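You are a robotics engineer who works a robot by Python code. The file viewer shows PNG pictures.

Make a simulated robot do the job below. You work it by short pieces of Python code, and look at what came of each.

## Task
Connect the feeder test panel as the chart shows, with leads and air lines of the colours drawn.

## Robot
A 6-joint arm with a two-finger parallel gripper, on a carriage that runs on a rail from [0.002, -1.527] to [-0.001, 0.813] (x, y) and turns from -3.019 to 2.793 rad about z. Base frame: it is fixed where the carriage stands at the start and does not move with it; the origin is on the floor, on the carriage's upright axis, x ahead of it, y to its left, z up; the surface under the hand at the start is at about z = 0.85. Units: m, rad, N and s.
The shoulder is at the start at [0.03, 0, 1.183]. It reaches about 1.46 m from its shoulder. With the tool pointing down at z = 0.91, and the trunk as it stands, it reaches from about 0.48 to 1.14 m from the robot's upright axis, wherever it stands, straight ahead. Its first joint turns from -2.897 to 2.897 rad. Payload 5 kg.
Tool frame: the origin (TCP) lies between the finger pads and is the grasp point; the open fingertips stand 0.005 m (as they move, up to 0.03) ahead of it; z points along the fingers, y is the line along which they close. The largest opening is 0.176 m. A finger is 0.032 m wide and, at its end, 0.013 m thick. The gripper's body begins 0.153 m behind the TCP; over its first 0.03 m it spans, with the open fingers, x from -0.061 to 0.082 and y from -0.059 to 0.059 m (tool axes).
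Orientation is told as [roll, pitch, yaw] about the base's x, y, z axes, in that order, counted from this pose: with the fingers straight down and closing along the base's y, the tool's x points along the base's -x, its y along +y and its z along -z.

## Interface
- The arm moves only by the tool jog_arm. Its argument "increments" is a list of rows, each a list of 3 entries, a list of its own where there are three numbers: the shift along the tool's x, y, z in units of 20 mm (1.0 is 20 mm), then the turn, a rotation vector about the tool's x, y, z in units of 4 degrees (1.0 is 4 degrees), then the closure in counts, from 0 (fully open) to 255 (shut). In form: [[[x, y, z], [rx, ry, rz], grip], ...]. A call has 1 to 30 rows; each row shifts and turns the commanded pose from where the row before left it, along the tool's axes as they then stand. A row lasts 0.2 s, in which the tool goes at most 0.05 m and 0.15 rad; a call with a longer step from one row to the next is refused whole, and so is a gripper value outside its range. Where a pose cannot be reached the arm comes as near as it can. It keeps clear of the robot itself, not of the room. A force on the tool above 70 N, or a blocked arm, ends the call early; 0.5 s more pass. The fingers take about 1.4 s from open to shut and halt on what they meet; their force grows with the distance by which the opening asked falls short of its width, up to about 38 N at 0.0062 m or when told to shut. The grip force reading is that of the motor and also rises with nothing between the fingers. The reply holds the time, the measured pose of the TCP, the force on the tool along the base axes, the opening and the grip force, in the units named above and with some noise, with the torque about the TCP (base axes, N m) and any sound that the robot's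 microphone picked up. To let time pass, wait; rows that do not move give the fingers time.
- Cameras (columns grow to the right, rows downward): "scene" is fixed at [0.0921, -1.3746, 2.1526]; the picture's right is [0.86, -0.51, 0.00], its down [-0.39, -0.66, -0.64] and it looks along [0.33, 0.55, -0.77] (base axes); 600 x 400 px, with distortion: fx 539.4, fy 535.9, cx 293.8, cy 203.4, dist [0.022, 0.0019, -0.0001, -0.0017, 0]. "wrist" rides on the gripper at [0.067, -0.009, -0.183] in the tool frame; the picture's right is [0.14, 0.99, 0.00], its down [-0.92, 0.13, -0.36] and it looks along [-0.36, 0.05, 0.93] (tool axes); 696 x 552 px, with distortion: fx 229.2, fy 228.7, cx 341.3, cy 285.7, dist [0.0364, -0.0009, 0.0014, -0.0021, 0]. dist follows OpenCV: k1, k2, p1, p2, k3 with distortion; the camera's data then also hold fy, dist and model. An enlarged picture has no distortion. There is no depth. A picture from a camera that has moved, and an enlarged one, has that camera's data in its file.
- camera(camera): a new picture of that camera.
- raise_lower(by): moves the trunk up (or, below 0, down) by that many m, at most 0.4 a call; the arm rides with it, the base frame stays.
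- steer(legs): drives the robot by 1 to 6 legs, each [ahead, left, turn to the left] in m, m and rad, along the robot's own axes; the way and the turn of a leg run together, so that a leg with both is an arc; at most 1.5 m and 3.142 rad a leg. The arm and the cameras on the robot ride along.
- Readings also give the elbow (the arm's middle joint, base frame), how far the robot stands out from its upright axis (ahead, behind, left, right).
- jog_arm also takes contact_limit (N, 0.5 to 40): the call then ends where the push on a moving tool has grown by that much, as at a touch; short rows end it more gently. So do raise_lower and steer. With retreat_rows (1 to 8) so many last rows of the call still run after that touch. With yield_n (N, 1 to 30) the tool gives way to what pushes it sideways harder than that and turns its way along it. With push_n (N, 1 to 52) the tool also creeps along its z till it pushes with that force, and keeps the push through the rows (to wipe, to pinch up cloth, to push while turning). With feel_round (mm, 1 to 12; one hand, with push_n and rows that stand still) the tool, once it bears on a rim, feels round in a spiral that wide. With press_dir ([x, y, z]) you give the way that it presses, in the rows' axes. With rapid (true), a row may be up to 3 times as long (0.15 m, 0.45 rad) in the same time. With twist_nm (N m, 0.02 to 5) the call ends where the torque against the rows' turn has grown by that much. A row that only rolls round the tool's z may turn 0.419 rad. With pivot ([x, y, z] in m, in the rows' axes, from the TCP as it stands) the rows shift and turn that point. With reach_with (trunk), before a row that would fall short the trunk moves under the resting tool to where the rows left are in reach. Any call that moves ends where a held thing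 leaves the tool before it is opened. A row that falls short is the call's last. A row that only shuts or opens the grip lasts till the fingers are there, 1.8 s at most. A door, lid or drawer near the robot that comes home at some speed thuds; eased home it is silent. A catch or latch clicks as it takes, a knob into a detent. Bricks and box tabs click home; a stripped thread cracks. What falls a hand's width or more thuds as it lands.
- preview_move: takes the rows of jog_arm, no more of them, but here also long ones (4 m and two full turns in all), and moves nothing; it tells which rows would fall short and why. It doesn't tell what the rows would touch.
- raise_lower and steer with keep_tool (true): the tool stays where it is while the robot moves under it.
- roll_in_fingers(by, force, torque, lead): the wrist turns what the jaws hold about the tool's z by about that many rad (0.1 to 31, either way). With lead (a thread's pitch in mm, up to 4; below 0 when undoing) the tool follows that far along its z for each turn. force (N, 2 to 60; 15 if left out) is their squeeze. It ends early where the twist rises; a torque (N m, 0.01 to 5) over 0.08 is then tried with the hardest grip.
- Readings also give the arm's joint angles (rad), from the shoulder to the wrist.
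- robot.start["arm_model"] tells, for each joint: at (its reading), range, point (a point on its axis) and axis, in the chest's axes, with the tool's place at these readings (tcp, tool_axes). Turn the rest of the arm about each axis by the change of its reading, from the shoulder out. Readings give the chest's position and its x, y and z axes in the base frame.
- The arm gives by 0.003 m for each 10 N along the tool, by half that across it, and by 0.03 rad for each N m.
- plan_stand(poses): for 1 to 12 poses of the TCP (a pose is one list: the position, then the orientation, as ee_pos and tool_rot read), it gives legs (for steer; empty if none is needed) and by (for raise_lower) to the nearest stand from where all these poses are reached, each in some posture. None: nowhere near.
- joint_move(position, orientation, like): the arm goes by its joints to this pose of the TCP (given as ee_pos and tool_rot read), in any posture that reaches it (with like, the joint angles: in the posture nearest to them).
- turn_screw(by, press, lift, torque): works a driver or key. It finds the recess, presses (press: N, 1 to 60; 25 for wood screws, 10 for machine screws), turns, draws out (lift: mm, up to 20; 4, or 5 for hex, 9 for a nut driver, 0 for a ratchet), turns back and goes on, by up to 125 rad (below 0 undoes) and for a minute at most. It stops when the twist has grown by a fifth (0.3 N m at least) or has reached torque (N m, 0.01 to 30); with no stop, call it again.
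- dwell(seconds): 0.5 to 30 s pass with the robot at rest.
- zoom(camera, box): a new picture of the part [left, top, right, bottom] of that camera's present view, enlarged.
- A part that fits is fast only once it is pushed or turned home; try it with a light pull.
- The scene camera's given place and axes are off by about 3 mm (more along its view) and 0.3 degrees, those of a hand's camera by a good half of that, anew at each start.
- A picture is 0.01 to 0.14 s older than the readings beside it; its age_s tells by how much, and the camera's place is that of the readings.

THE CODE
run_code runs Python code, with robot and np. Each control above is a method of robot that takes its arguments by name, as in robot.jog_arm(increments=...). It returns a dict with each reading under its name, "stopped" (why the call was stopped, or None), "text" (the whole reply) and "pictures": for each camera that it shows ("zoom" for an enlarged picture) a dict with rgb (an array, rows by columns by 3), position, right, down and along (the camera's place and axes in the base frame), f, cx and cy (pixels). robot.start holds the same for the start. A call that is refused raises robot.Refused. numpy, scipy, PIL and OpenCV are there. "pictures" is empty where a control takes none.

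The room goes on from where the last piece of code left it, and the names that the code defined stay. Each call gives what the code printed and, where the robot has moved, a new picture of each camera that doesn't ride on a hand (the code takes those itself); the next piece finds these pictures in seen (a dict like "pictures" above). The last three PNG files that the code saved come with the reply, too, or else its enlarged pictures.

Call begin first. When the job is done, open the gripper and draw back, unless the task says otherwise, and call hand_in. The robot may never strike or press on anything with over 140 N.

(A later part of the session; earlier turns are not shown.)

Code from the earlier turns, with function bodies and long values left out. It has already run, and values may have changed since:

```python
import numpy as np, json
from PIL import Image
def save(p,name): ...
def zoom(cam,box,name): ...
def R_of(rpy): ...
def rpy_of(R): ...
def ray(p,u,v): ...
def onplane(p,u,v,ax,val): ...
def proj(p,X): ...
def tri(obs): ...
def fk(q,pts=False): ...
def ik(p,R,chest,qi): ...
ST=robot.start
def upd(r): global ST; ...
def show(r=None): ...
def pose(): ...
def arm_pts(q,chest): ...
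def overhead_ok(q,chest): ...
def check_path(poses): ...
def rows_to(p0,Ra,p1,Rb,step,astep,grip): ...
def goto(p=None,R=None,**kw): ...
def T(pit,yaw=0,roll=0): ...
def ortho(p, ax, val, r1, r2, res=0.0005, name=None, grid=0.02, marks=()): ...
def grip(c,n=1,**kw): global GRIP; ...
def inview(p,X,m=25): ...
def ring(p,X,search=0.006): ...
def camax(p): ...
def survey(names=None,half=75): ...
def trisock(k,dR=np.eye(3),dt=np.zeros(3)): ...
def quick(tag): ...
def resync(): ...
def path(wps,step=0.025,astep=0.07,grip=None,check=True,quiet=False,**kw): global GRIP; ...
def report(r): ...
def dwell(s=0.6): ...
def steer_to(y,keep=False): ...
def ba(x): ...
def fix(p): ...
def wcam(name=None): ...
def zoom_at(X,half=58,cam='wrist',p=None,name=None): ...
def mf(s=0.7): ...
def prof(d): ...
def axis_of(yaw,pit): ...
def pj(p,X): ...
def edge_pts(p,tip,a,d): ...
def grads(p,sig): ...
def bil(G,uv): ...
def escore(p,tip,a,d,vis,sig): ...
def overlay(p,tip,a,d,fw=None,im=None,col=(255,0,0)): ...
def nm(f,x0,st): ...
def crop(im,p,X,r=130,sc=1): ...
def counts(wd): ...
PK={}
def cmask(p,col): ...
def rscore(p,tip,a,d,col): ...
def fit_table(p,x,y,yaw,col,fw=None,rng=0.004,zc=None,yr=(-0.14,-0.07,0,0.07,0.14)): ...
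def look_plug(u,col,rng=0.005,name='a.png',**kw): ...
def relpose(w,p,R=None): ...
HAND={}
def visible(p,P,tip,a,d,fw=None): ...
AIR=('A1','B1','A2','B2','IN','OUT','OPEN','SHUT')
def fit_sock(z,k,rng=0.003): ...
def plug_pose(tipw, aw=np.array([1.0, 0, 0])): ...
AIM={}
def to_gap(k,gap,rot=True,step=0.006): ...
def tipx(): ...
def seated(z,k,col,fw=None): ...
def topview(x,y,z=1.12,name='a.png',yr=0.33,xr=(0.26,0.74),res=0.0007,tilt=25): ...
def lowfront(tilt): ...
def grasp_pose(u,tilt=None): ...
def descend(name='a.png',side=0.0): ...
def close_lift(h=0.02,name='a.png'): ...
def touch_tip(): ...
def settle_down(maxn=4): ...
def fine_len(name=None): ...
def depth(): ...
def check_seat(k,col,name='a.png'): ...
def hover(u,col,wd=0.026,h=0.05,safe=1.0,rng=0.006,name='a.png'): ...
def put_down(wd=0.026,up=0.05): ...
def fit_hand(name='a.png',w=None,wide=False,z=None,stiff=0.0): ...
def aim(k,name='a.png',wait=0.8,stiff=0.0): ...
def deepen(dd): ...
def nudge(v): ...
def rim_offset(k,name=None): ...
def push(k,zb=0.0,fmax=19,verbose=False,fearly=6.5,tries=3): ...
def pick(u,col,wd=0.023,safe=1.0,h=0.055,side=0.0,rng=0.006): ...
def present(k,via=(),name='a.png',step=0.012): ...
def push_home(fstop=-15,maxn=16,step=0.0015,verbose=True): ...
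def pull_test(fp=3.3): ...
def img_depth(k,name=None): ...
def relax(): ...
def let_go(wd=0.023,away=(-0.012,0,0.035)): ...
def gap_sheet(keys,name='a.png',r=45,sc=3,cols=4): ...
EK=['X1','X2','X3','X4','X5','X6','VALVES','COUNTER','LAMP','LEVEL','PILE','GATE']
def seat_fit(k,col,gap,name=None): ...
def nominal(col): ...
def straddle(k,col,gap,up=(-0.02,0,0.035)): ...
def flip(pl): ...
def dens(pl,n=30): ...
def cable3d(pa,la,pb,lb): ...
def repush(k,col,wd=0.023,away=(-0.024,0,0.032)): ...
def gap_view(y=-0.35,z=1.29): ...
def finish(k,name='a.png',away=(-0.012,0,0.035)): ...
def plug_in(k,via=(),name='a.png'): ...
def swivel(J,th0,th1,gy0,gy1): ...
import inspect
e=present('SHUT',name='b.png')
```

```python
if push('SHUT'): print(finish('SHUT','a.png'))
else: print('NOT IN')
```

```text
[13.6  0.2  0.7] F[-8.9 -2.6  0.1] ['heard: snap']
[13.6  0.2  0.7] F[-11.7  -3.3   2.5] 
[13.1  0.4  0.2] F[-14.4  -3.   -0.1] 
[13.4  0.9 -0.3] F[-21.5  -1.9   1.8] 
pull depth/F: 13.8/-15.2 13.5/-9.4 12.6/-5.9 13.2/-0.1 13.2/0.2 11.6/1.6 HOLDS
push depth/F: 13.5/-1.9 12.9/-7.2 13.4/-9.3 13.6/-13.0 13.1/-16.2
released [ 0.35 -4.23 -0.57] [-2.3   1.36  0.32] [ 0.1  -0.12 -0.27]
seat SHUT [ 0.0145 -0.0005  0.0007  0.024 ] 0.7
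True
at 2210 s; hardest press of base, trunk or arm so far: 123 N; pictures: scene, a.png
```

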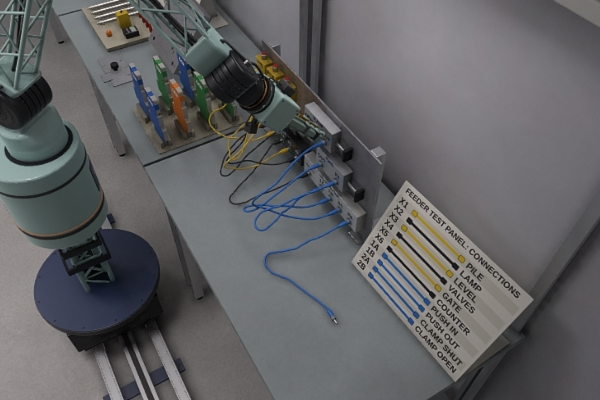

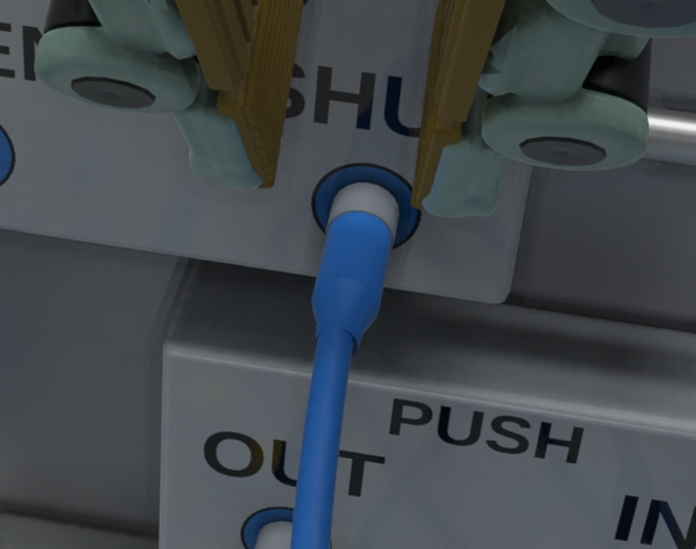

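```python
goto([0.58,-0.50,1.22],T(44))
steer_to(-0.10,keep=True)
path([([0.54,-0.66,1.22],T(38))])
w=topview(0.50,-0.72,1.17,'a.png',yr=0.27,xr=(0.30,0.74),res=0.0006)
print(ST['joint angles'])
zoom('scene',[220,120,400,340],'b.png')
```

```text
robot [-0.0026, -0.099, 0.012] tcp [0.5834, -0.4929, 1.2217]
[1.1, 0.44, 0.0, 1.847, -2.545, -0.733, 1.632]
at 2220 s; hardest press of base, trunk or arm so far: 123 N; pictures: scene, a.png, b.png
```

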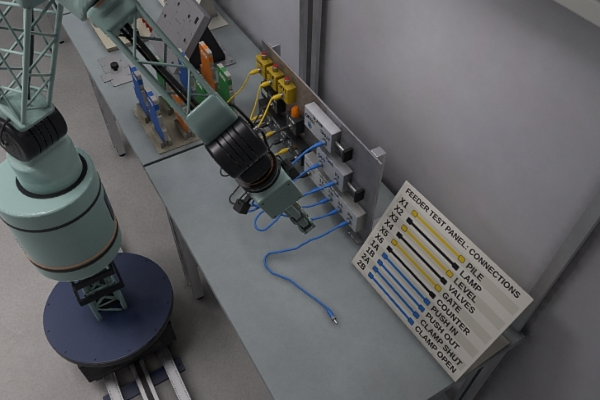

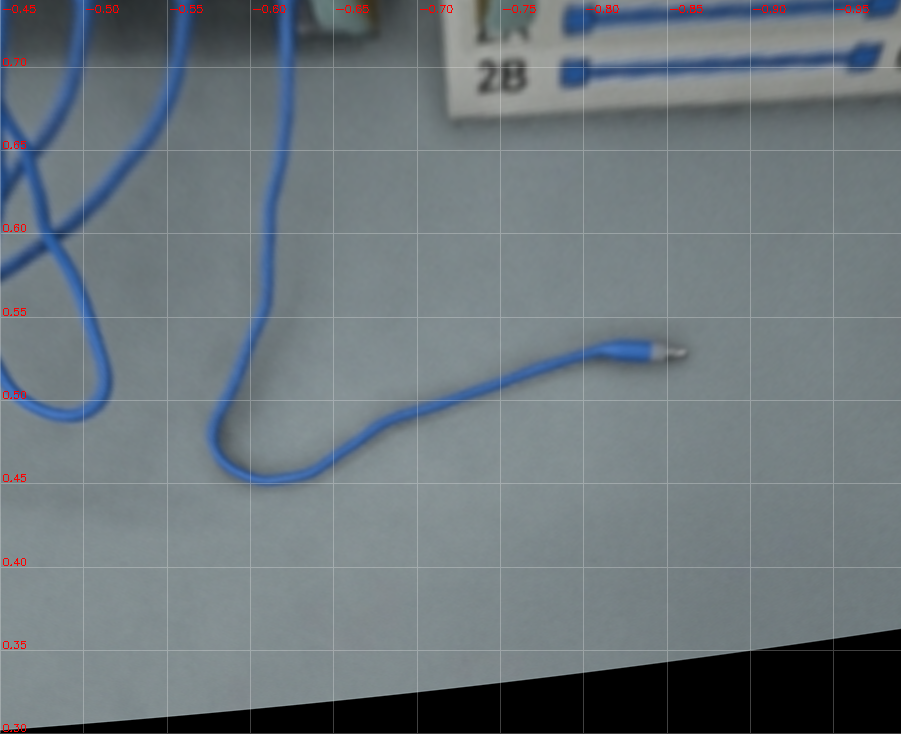

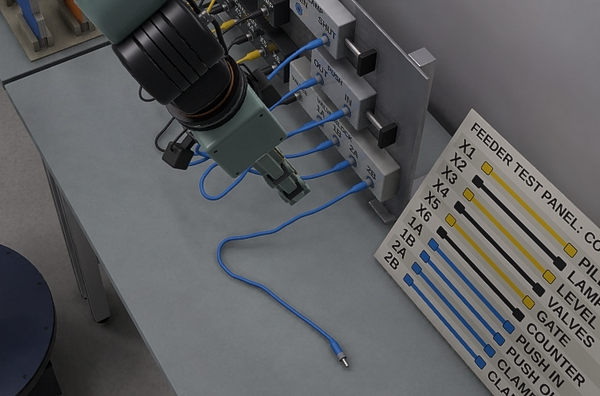

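```python
steer_to(-0.08,keep=True)
path([([0.51,-0.76,1.14],T(45,-15))])
pick([0.528,-0.831,np.radians(-92)],'b',wd=0.022,safe=1.08)
print(PK['u'],PK['sc'])
```

```text
robot [0.003, -0.08, 0.011] tcp [0.4988, -0.7206, 1.1686]
q [0.813, 0.791, 0.0, 1.927, 1.377, -0.492, -0.681]
plug [ 0.5296 -0.8323 -1.6255  0.0124] score 0.603 region 1.0
plug [ 0.5298 -0.8303 -1.6236  0.0102] score 0.636 region 1.0
down [0.5313, -0.816, 0.8821] F [-0.1  -0.23  0.22] touch True
  deeper [0.5314, -0.816, 0.882] [-0.38  0.16  2.41]
plug [ 0.5303 -0.8318 -1.6234  0.0149] score 0.656 region 1.0
lengthwise error mm 1.2
[ 0.5303 -0.8318 -1.6234  0.0149] 0.6559453511369975
at 2237 s; hardest press of base, trunk or arm so far: 123 N; pictures: scene, b.png, a.png
```

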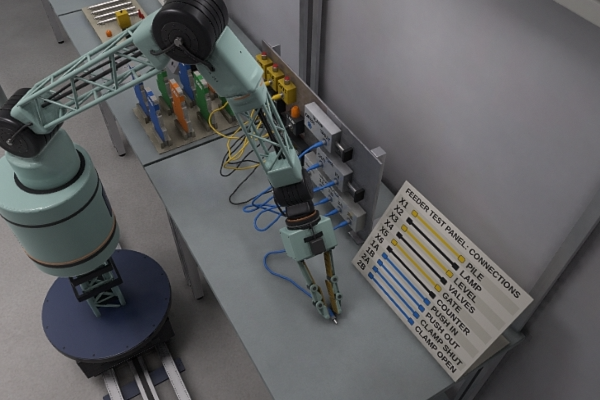

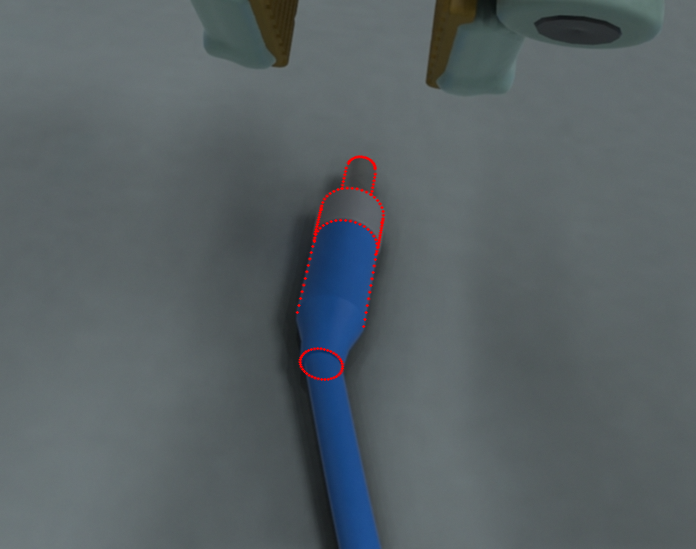

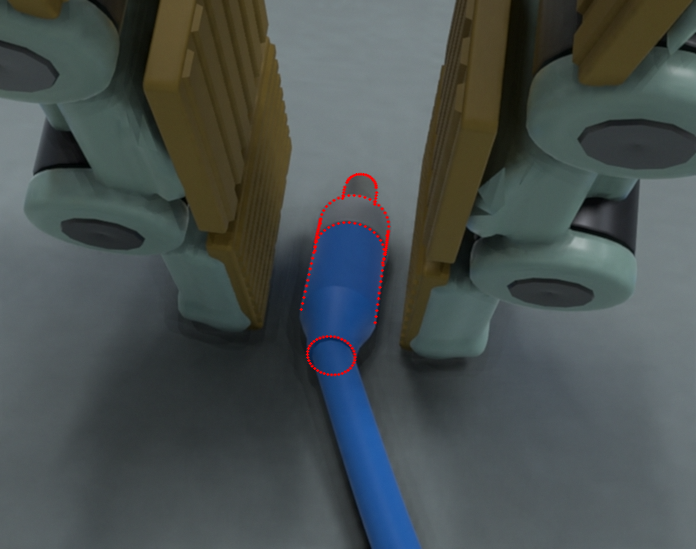

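```python
close_lift(name='b.png'); deepen(0.0003)
print({k:HAND[k] for k in ('col','tip','a','sc')})
path([([0.53,-0.79,1.00],T(46,-70)),([0.53,-0.73,1.12],T(48,-40))],step=0.009,astep=0.05);print(mf(),ST['joint angles'])
wcam('w.png');zoom('scene',[220,120,400,340],'a.png')
```

```text
table by touch 0.9
closed w 0.012 gf 35.4 F [0.2  0.24 0.08]
lifted w 0.012 F [ 0.28  0.09 -0.08]
hand: dpitch 0.4 tip [-0.0205  0.0003  0.0497] yaw,pitch [-92.9   0.5] score 0.67
{'col': 'b', 'tip': array([-0.0206,  0.0003,  0.05  ]), 'a': array([-0.7718,  0.0079,  0.6358]), 'sc': np.float64(0.6693195432398593)}
[ 0.22  0.19 -0.14] [1.019, 0.456, 0.0, 2.213, -0.607, -0.405, 0.358]
at 2247 s; hardest press of base, trunk or arm so far: 123 N; pictures: scene, b.png, w.png, a.png
```

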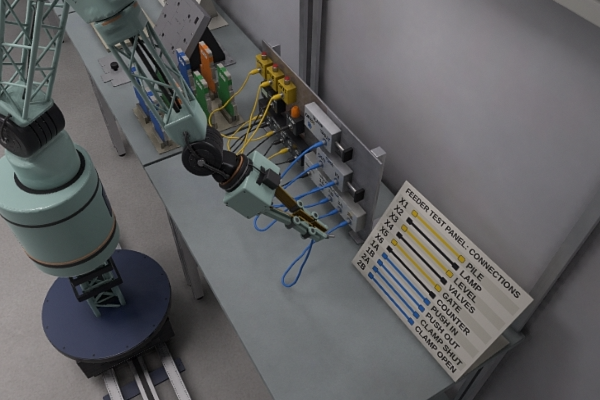

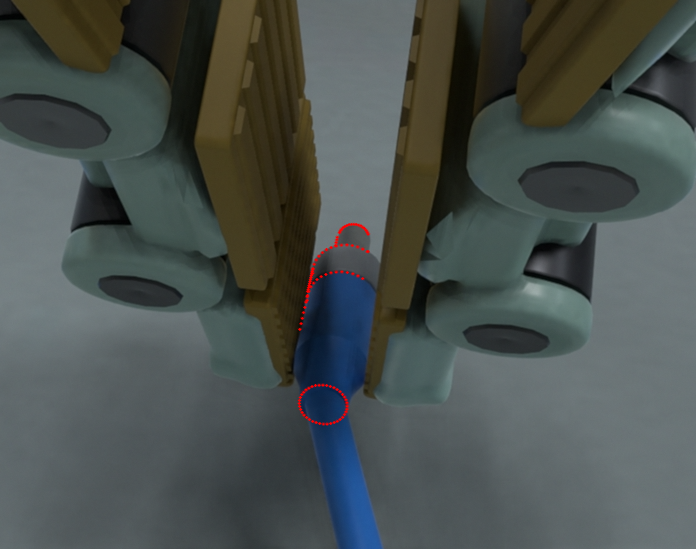

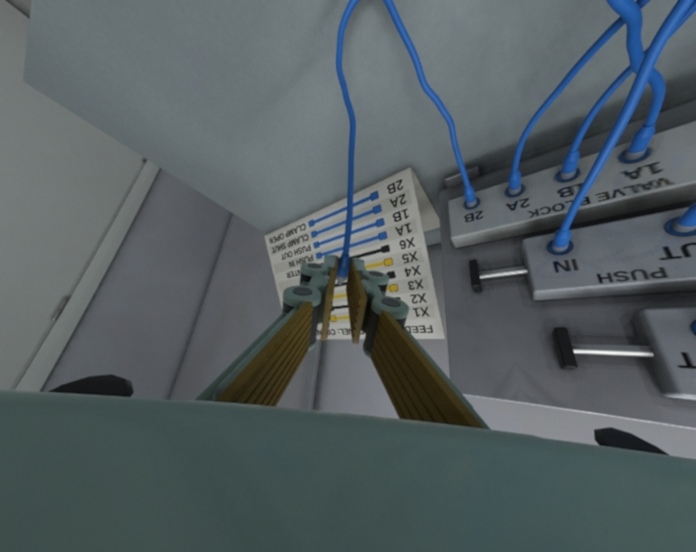

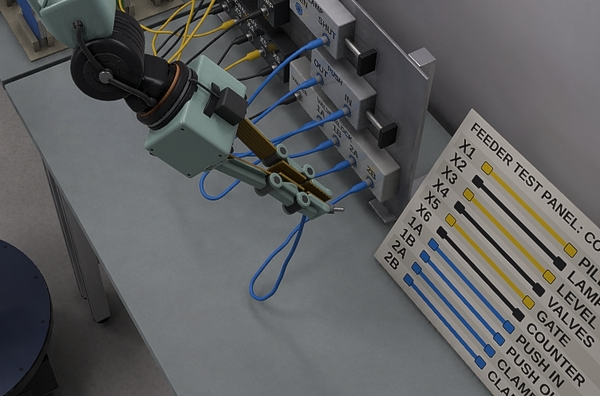

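```python
steer_to(0.05,keep=True)
path([([0.57,-0.64,1.21],T(46,-15))],step=0.009,astep=0.05);print(mf(),ST['joint angles'],ST['elbow'])
path([([0.60,-0.54,1.22],T(44,0))],step=0.008,astep=0.05);print(mf(),ST['joint angles'],ST['elbow'])
steer_to(0.12,keep=True)
path([([0.61,-0.48,1.21],T(44,0))],step=0.008,astep=0.05);print(mf(),ST['joint angles'],ST['elbow'])
wcam('w.png');zoom('scene',[210,100,410,300],'a.png')
```

```text
robot [-0.0043, 0.0533, 0.011] tcp [0.528, -0.7301, 1.1193]
[-0.27 -0.07 -0.2 ] [1.127, 0.466, 0.0, 1.878, -1.874, -0.611, 1.258] [0.1723, -0.2482, 1.7379]
[ 0.22 -0.21 -0.39] [1.061, 0.426, 0.0, 1.906, -2.009, -0.735, 1.229] [0.1822, -0.2171, 1.7473]
robot [0.0021, 0.1173, 0.008] tcp [0.5985, -0.5396, 1.2194]
[-0.32 -0.24 -0.65] [1.052, 0.449, 0.0, 1.887, -1.998, -0.723, 1.23] [0.1908, -0.1576, 1.7413]
at 2264 s; hardest press of base, trunk or arm so far: 123 N; pictures: scene, w.png, a.png
```

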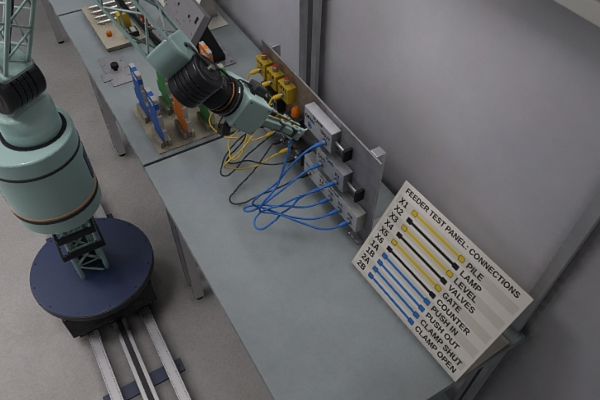

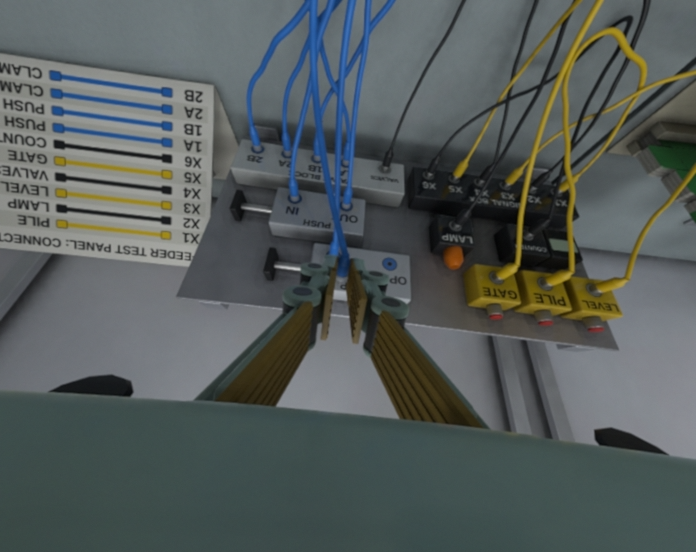

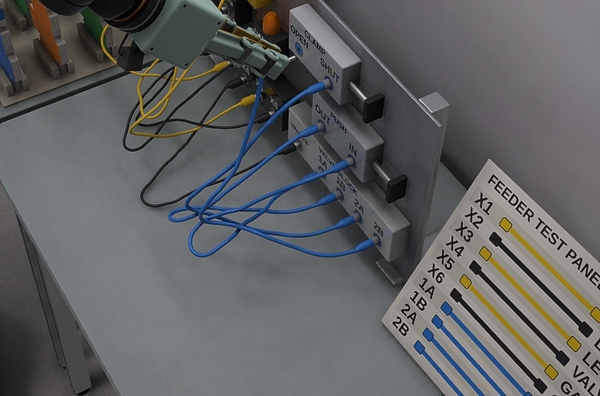

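```python
path([([0.62,-0.44,1.19],T(44,0))],step=0.006,astep=0.05);print(mf(1))
path([([0.62,-0.412,1.155],T(44,0))],step=0.006,astep=0.05);print(mf(1))
wcam('w.png');zoom('scene',[210,100,410,300],'a.png')
```

```text
[ 0.   -0.46 -0.24]
[-0.19 -0.21 -0.21]
at 2270 s; hardest press of base, trunk or arm so far: 123 N; pictures: scene, w.png, a.png
```

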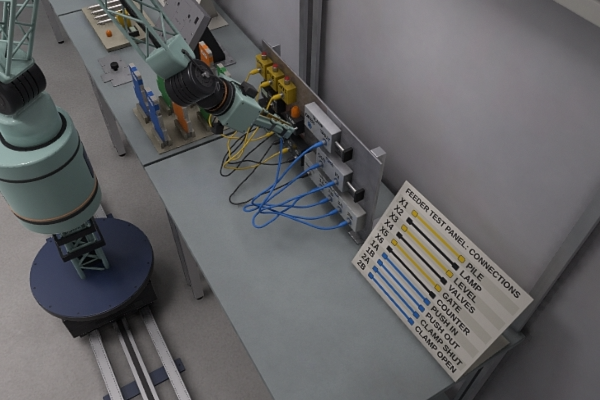

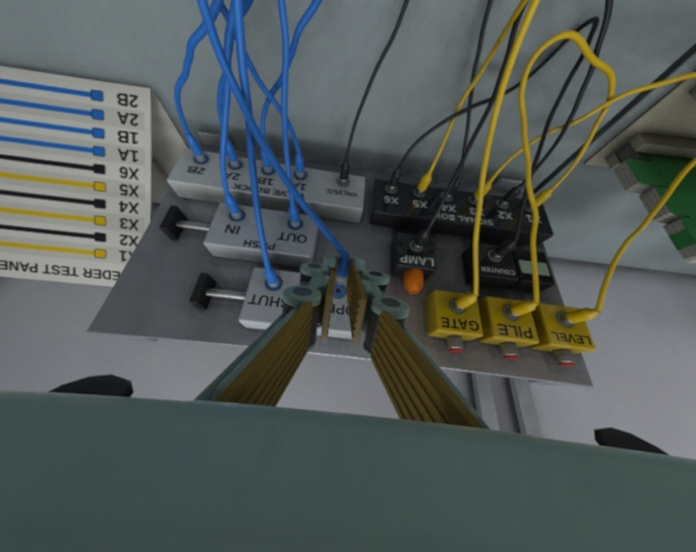

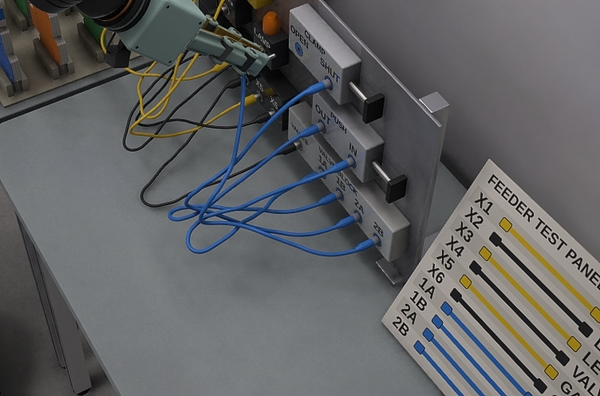

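```python
print(plug_in('OPEN'))
```

```text
hand: dpitch -0.3 tip [-0.0207  0.0004  0.0498] yaw,pitch [0.1 0.6] score 0.64
aim OPEN: seen-known [ 0.  -0.3 -0.5] score 0.54 socket-tip mm [21.2 -0.5 -0.6]
hand: dpitch -0.1 tip [-0.0207  0.0003  0.0496] yaw,pitch [-0.5  0. ] score 0.69
aim OPEN: seen-known [ 0.  -0.3 -0.1] score 0.56 socket-tip mm [5.8 1.4 0.4]
hand: dpitch 0.1 tip [-0.0206  0.0003  0.0496] yaw,pitch [-0.3 -0.1] score 0.7
aim OPEN: seen-known [ 0.  -0.5 -0.7] score 0.55 socket-tip mm [ 6.6  0.6 -1.2]
hand: dpitch 0.0 tip [-0.0206  0.0003  0.0494] yaw,pitch [-0.4 -0.1] score 0.69
aim OPEN: seen-known [ 0.  -0.6 -0.3] score 0.56 socket-tip mm [ 5.8 -0.6  0.1]
hand: dpitch 0.0 tip [-0.0205  0.0003  0.0493] yaw,pitch [-0.4 -0.1] score 0.7
aim OPEN: seen-known [ 0.  -0.6 -0.3] score 0.56 socket-tip mm [ 5.9 -0.6 -0. ]
hand: dpitch -0.0 tip [-0.0205  0.0002  0.0492] yaw,pitch [-0.5 -0.1] score 0.7
aim OPEN: seen-known [ 0.  -0.5 -0.8] score 0.56 socket-tip mm [ 6.8  0.3 -0.7]
final offset [ 6.2  0.3 -0.3]
[11.2  0.5  0.7] F[-9.7  1.4 -0.3] 
[13.8  0.8  0.3] F[-9.2  3.2 -0.7] ['heard: snap']
[13.9  0.9  0.4] F[-11.8   2.7  -0.9] 
[13.4  0.6  1.5] F[-16.    1.8  -1.5] 
pull depth/F: 13.1/-12.4 14.8/-6.4 14.7/-2.7 13.3/-0.3 13.3/0.1 12.9/1.6 HOLDS
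push depth/F: 13.8/-1.0 12.9/-4.0 14.4/-7.5 13.3/-10.0 16.0/-11.3 15.2/-14.2
released [-2.25  1.46 -2.03] [-3.49 -1.42 -0.23] [-0.13 -0.36  0.1 ]
seat OPEN [0.0147 0.0002 0.0163 0.0199] 0.71
True
at 2311 s; hardest press of base, trunk or arm so far: 123 N; pictures: scene, b.png, a.png
```

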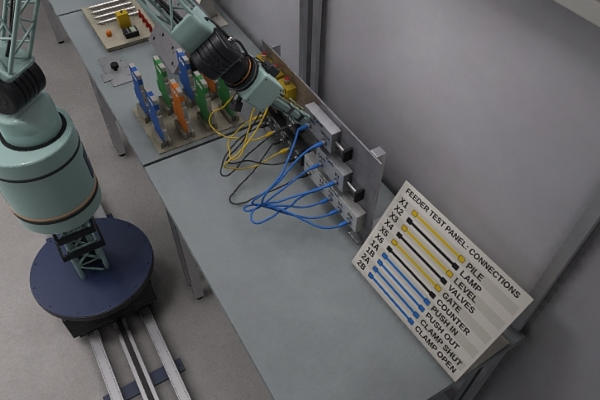

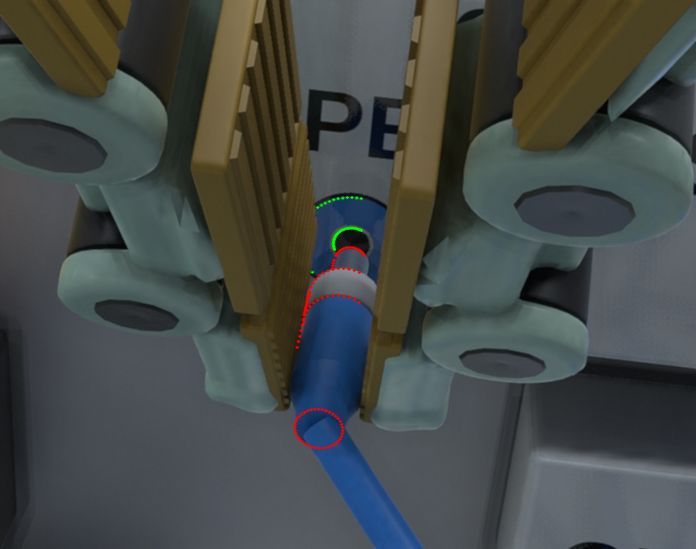

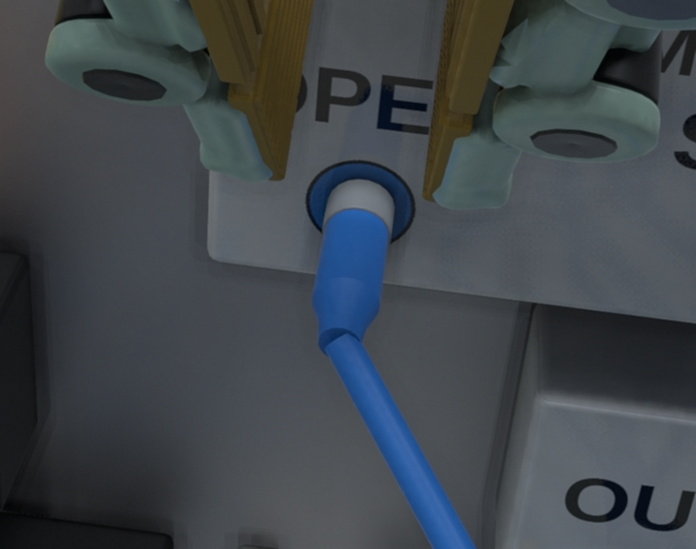

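```python
goto([0.59,-0.41,1.24],T(44))
gap_view(-0.36,1.28); w=gap_sheet(EK,'a.png'); print(EK,AIR)
gap_sheet(AIR,'b.png')
wcam('w.png')
```

```text
robot [-0.0024, 0.0906, 0.008] tcp [0.581, -0.3987, 1.2809]
robot [-0.0003, -0.0553, 0.009] tcp [0.6201, -0.4296, 1.2806]
['X1', 'X2', 'X3', 'X4', 'X5', 'X6', 'VALVES', 'COUNTER', 'LAMP', 'LEVEL', 'PILE', 'GATE'] ('A1', 'B1', 'A2', 'B2', 'IN', 'OUT', 'OPEN', 'SHUT')
A1 not in view
B1 not in view
A2 not in view
B2 not in view
IN not in view
OUT not in view
SHUT not in view
at 2325 s; hardest press of base, trunk or arm so far: 123 N; pictures: scene, a.png, b.png, w.png
```

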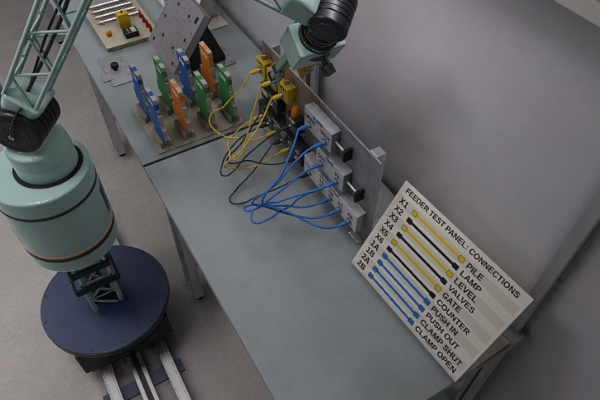

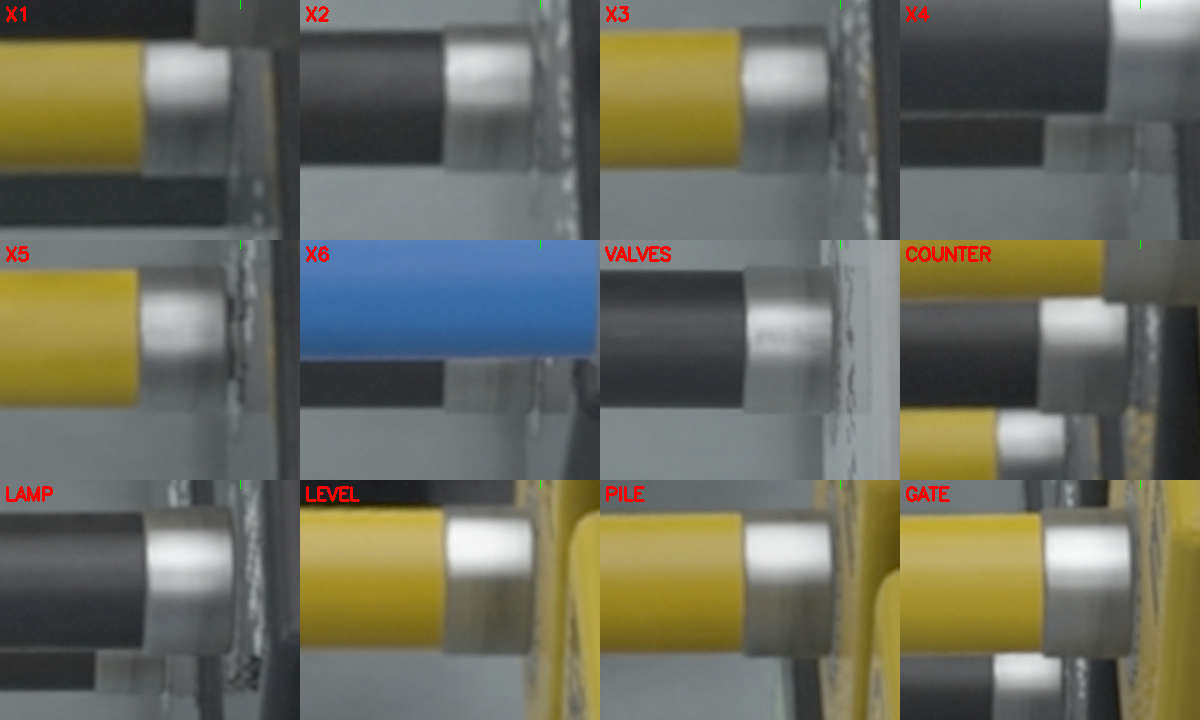

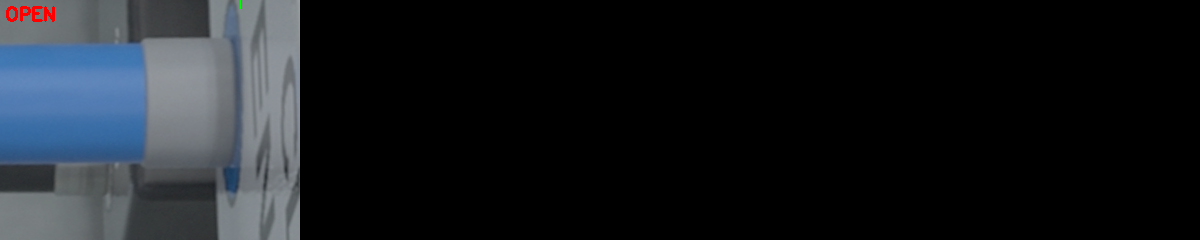

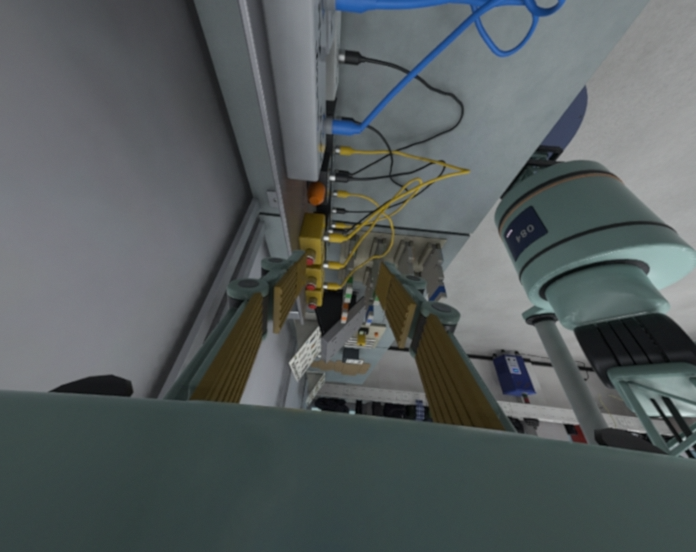

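```python
steer_to(-0.16,keep=True)
path([([0.675,-0.47,1.28],T(35,88))]);steer_to(-0.26,keep=True)
path([([0.675,-0.57,1.28],T(35,88))]);dwell(1)
gap_sheet(AIR,'b.png')
wcam('w.png')
```

```text
robot [-0.0006, -0.1634, 0.012] tcp [0.6736, -0.3563, 1.2808]
robot [0.0003, -0.2586, 0.012] tcp [0.6766, -0.4693, 1.2791]
at 2336 s; hardest press of base, trunk or arm so far: 123 N; pictures: scene, b.png, w.png
```

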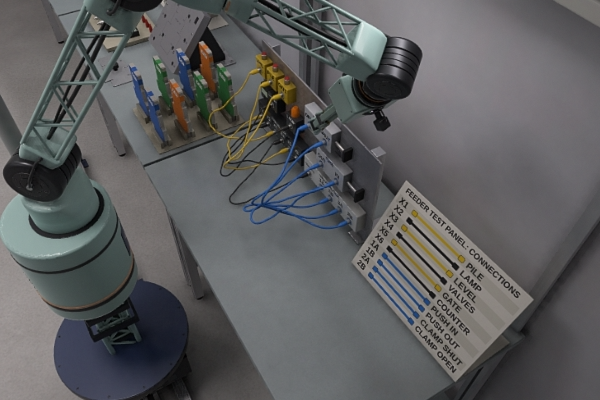

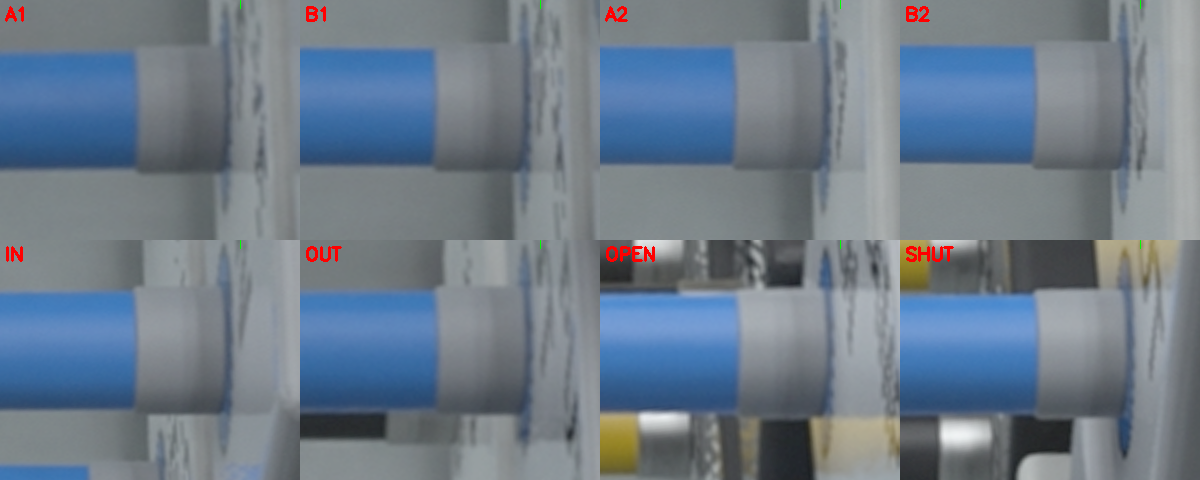

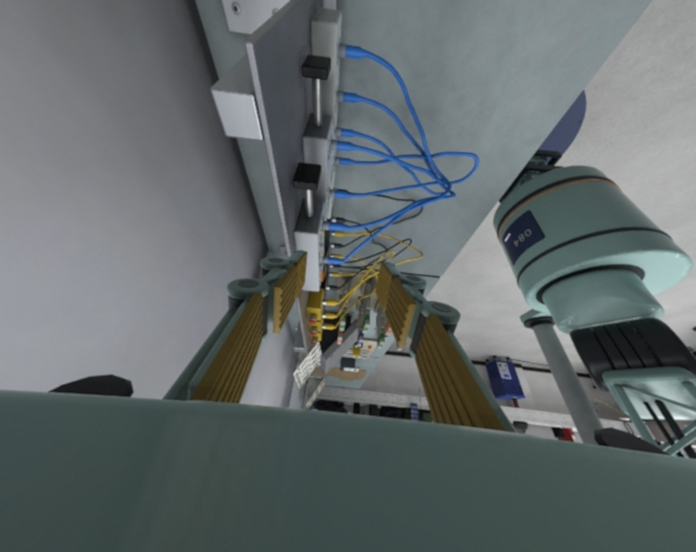

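```python
path([([0.62,-0.62,1.28],T(45,55))]);steer_to(-0.10,keep=True)
path([([0.56,-0.52,1.28],T(46,15))]);steer_to(0.14,keep=True)
path([([0.50,-0.42,1.26],T(48,0))],grip=0);dwell(1)
w=wcam('w.png')
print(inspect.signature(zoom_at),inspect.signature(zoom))
z=robot.zoom(camera='wrist',box=[180,20,620,370])['pictures']['zoom']['rgb']
Image.fromarray(z[::-1,::-1]).save('a.png')
zoom('scene',[200,40,420,250],'b.png')
```

```text
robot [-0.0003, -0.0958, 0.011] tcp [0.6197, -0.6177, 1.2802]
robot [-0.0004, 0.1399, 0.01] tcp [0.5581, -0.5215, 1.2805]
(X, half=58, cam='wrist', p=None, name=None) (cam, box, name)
at 2354 s; hardest press of base, trunk or arm so far: 123 N; pictures: scene, w.png, a.png, b.png
```

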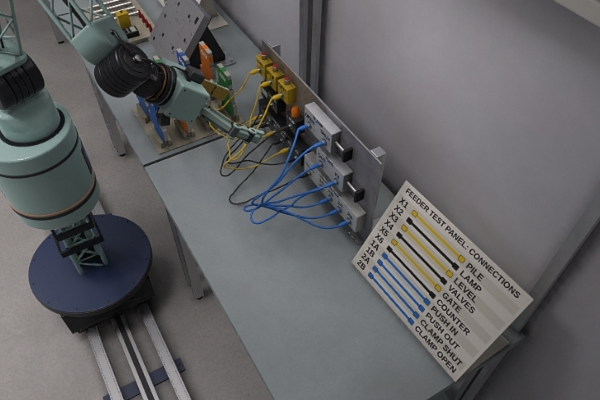

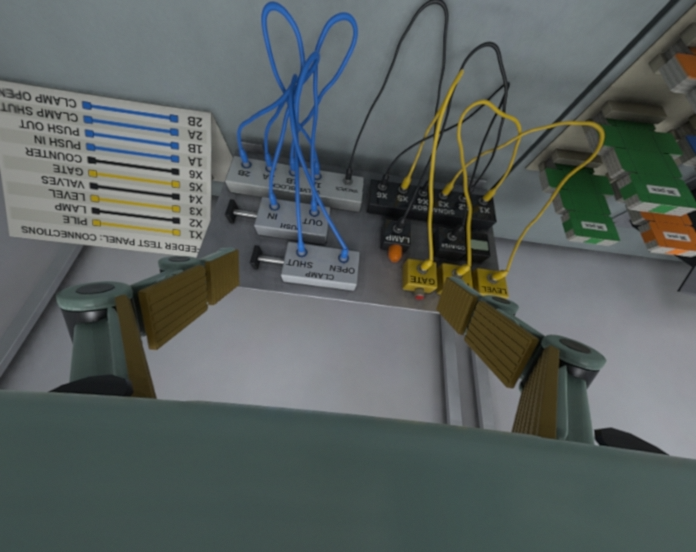

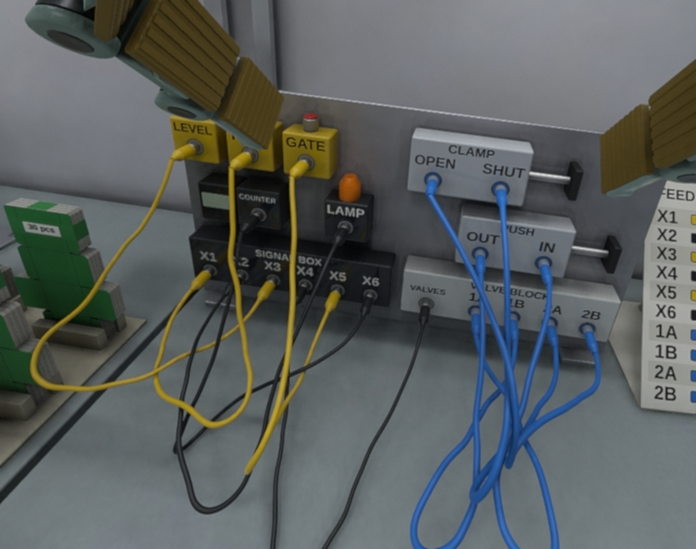

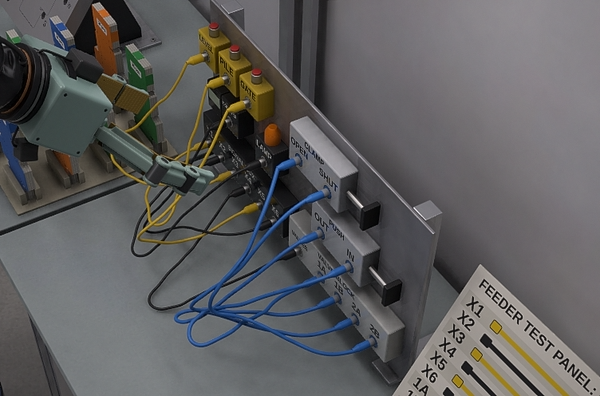

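```python
steer_to(0.22,keep=True)
path([([0.44,-0.42,1.31],T(48,0))],grip=0);r=robot.dwell(seconds=10);print(r['text'])
s=robot.camera(camera='scene')['pictures']['scene']['rgb']
s0=robot.start['pictures']['scene']['rgb']
Image.fromarray(np.hstack([s0,s])).resize((1800,600),Image.LANCZOS).save('a.png')
zoom('scene',[345,175,540,385],'b.png')
z=robot.zoom(camera='wrist',box=[200,40,580,340])['pictures']['zoom']['rgb']
Image.fromarray(z[::-1,::-1]).save('c.png')
```

```text
robot [0.0037, 0.2178, 0.008] tcp [0.4994, -0.4211, 1.2597]
clock: 2367.9
ee_pos: [0.4413, -0.4199, 1.31]
tool_rot: [0.0, -0.833, -0.002]
contact_force: [0.0, 0.5, 0.6]
mean force: [0.01, 0.04, 0.01]
wrist_torque: [-0.02, -0.02, -0.04]
gripper_width: 0.1756
gripper_force: 0.1
joint angles: [1.326, 0.332, 0.0, 1.874, -2.112, -0.99, 1.199]
elbow: [0.0943, -0.0261, 1.7753]
trunk travel left (down, up): [-0.144, 0.206]
robot x, y, heading: [0.0037, 0.2178, 0.008]
stands out: [0.451, 0.247, 0.825, 1.977]
chest position: [-0.0006, 0.22, 1.177]
chest axes: [[1.0, 0.0095, 0.0], [-0.0095, 1.0, 0.0], [0.0, 0.0, 1.0]]
hardest press of base, trunk or arm so far: 123 N
stops so far: 1
at 2368 s; hardest press of base, trunk or arm so far: 123 N; pictures: scene, a.png, b.png, c.png
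```

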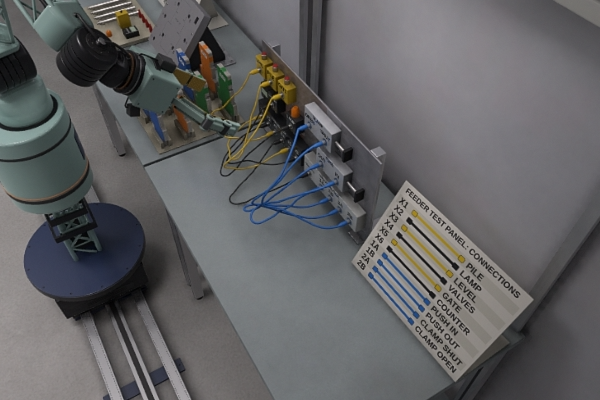

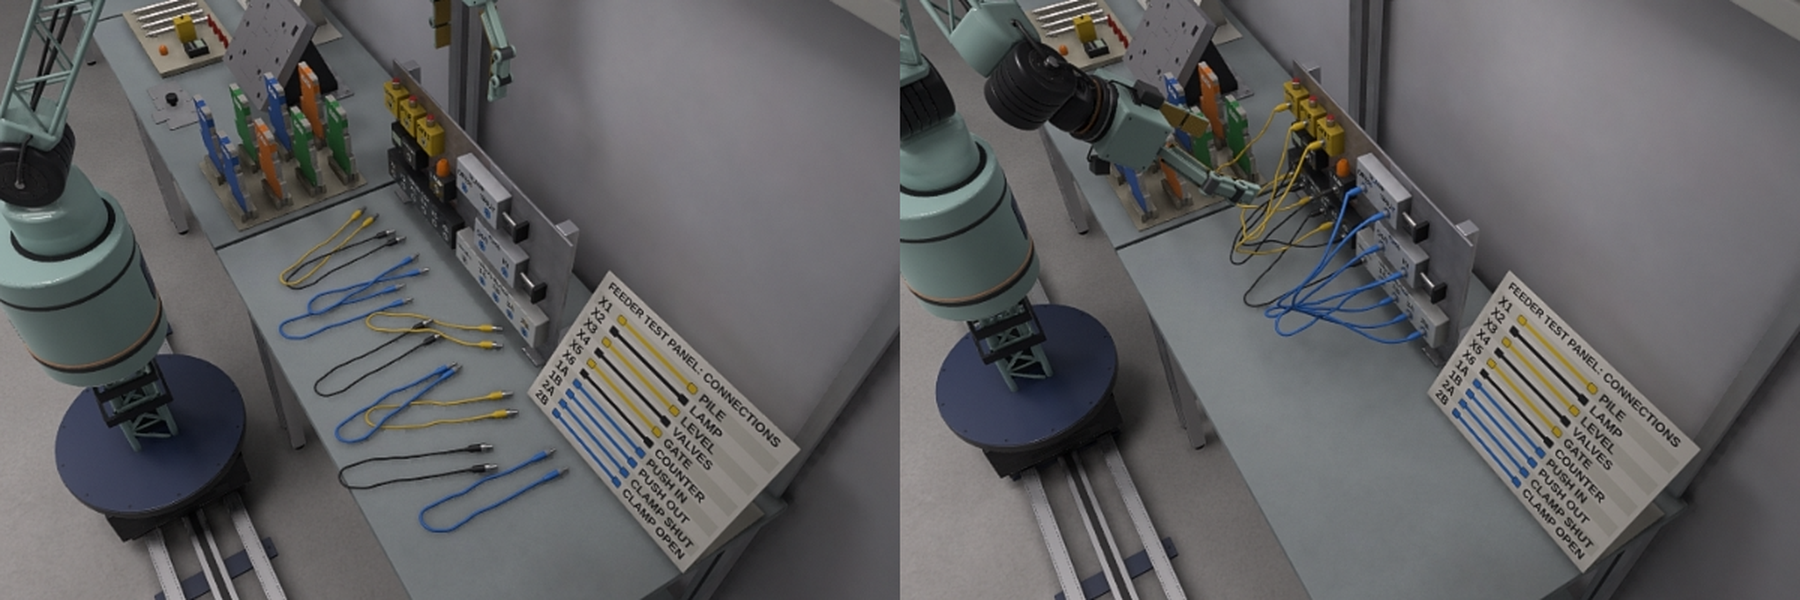

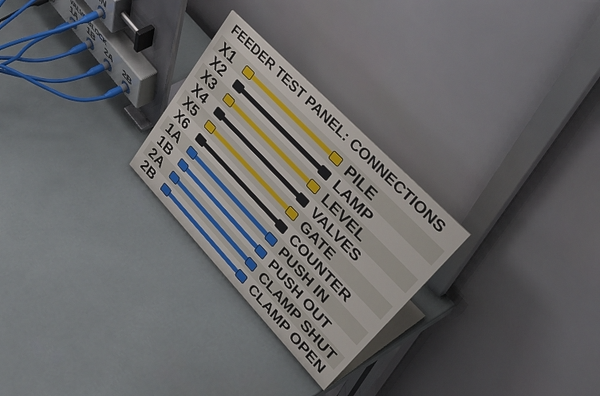

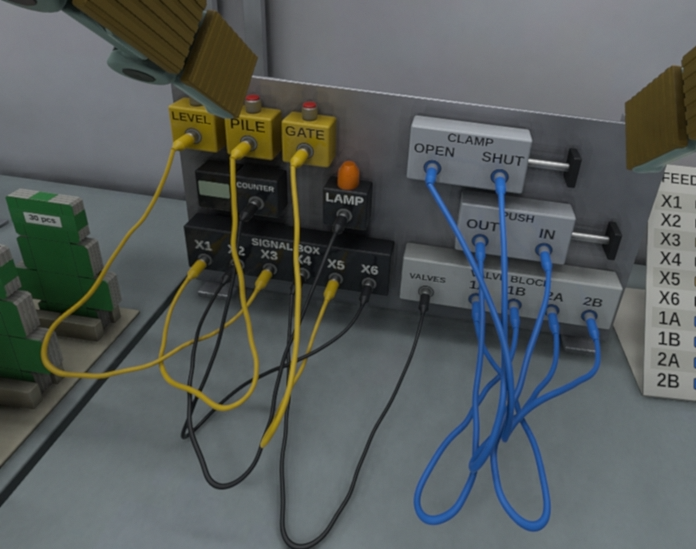

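Request:
hand_in()

```text
Handed in.
```

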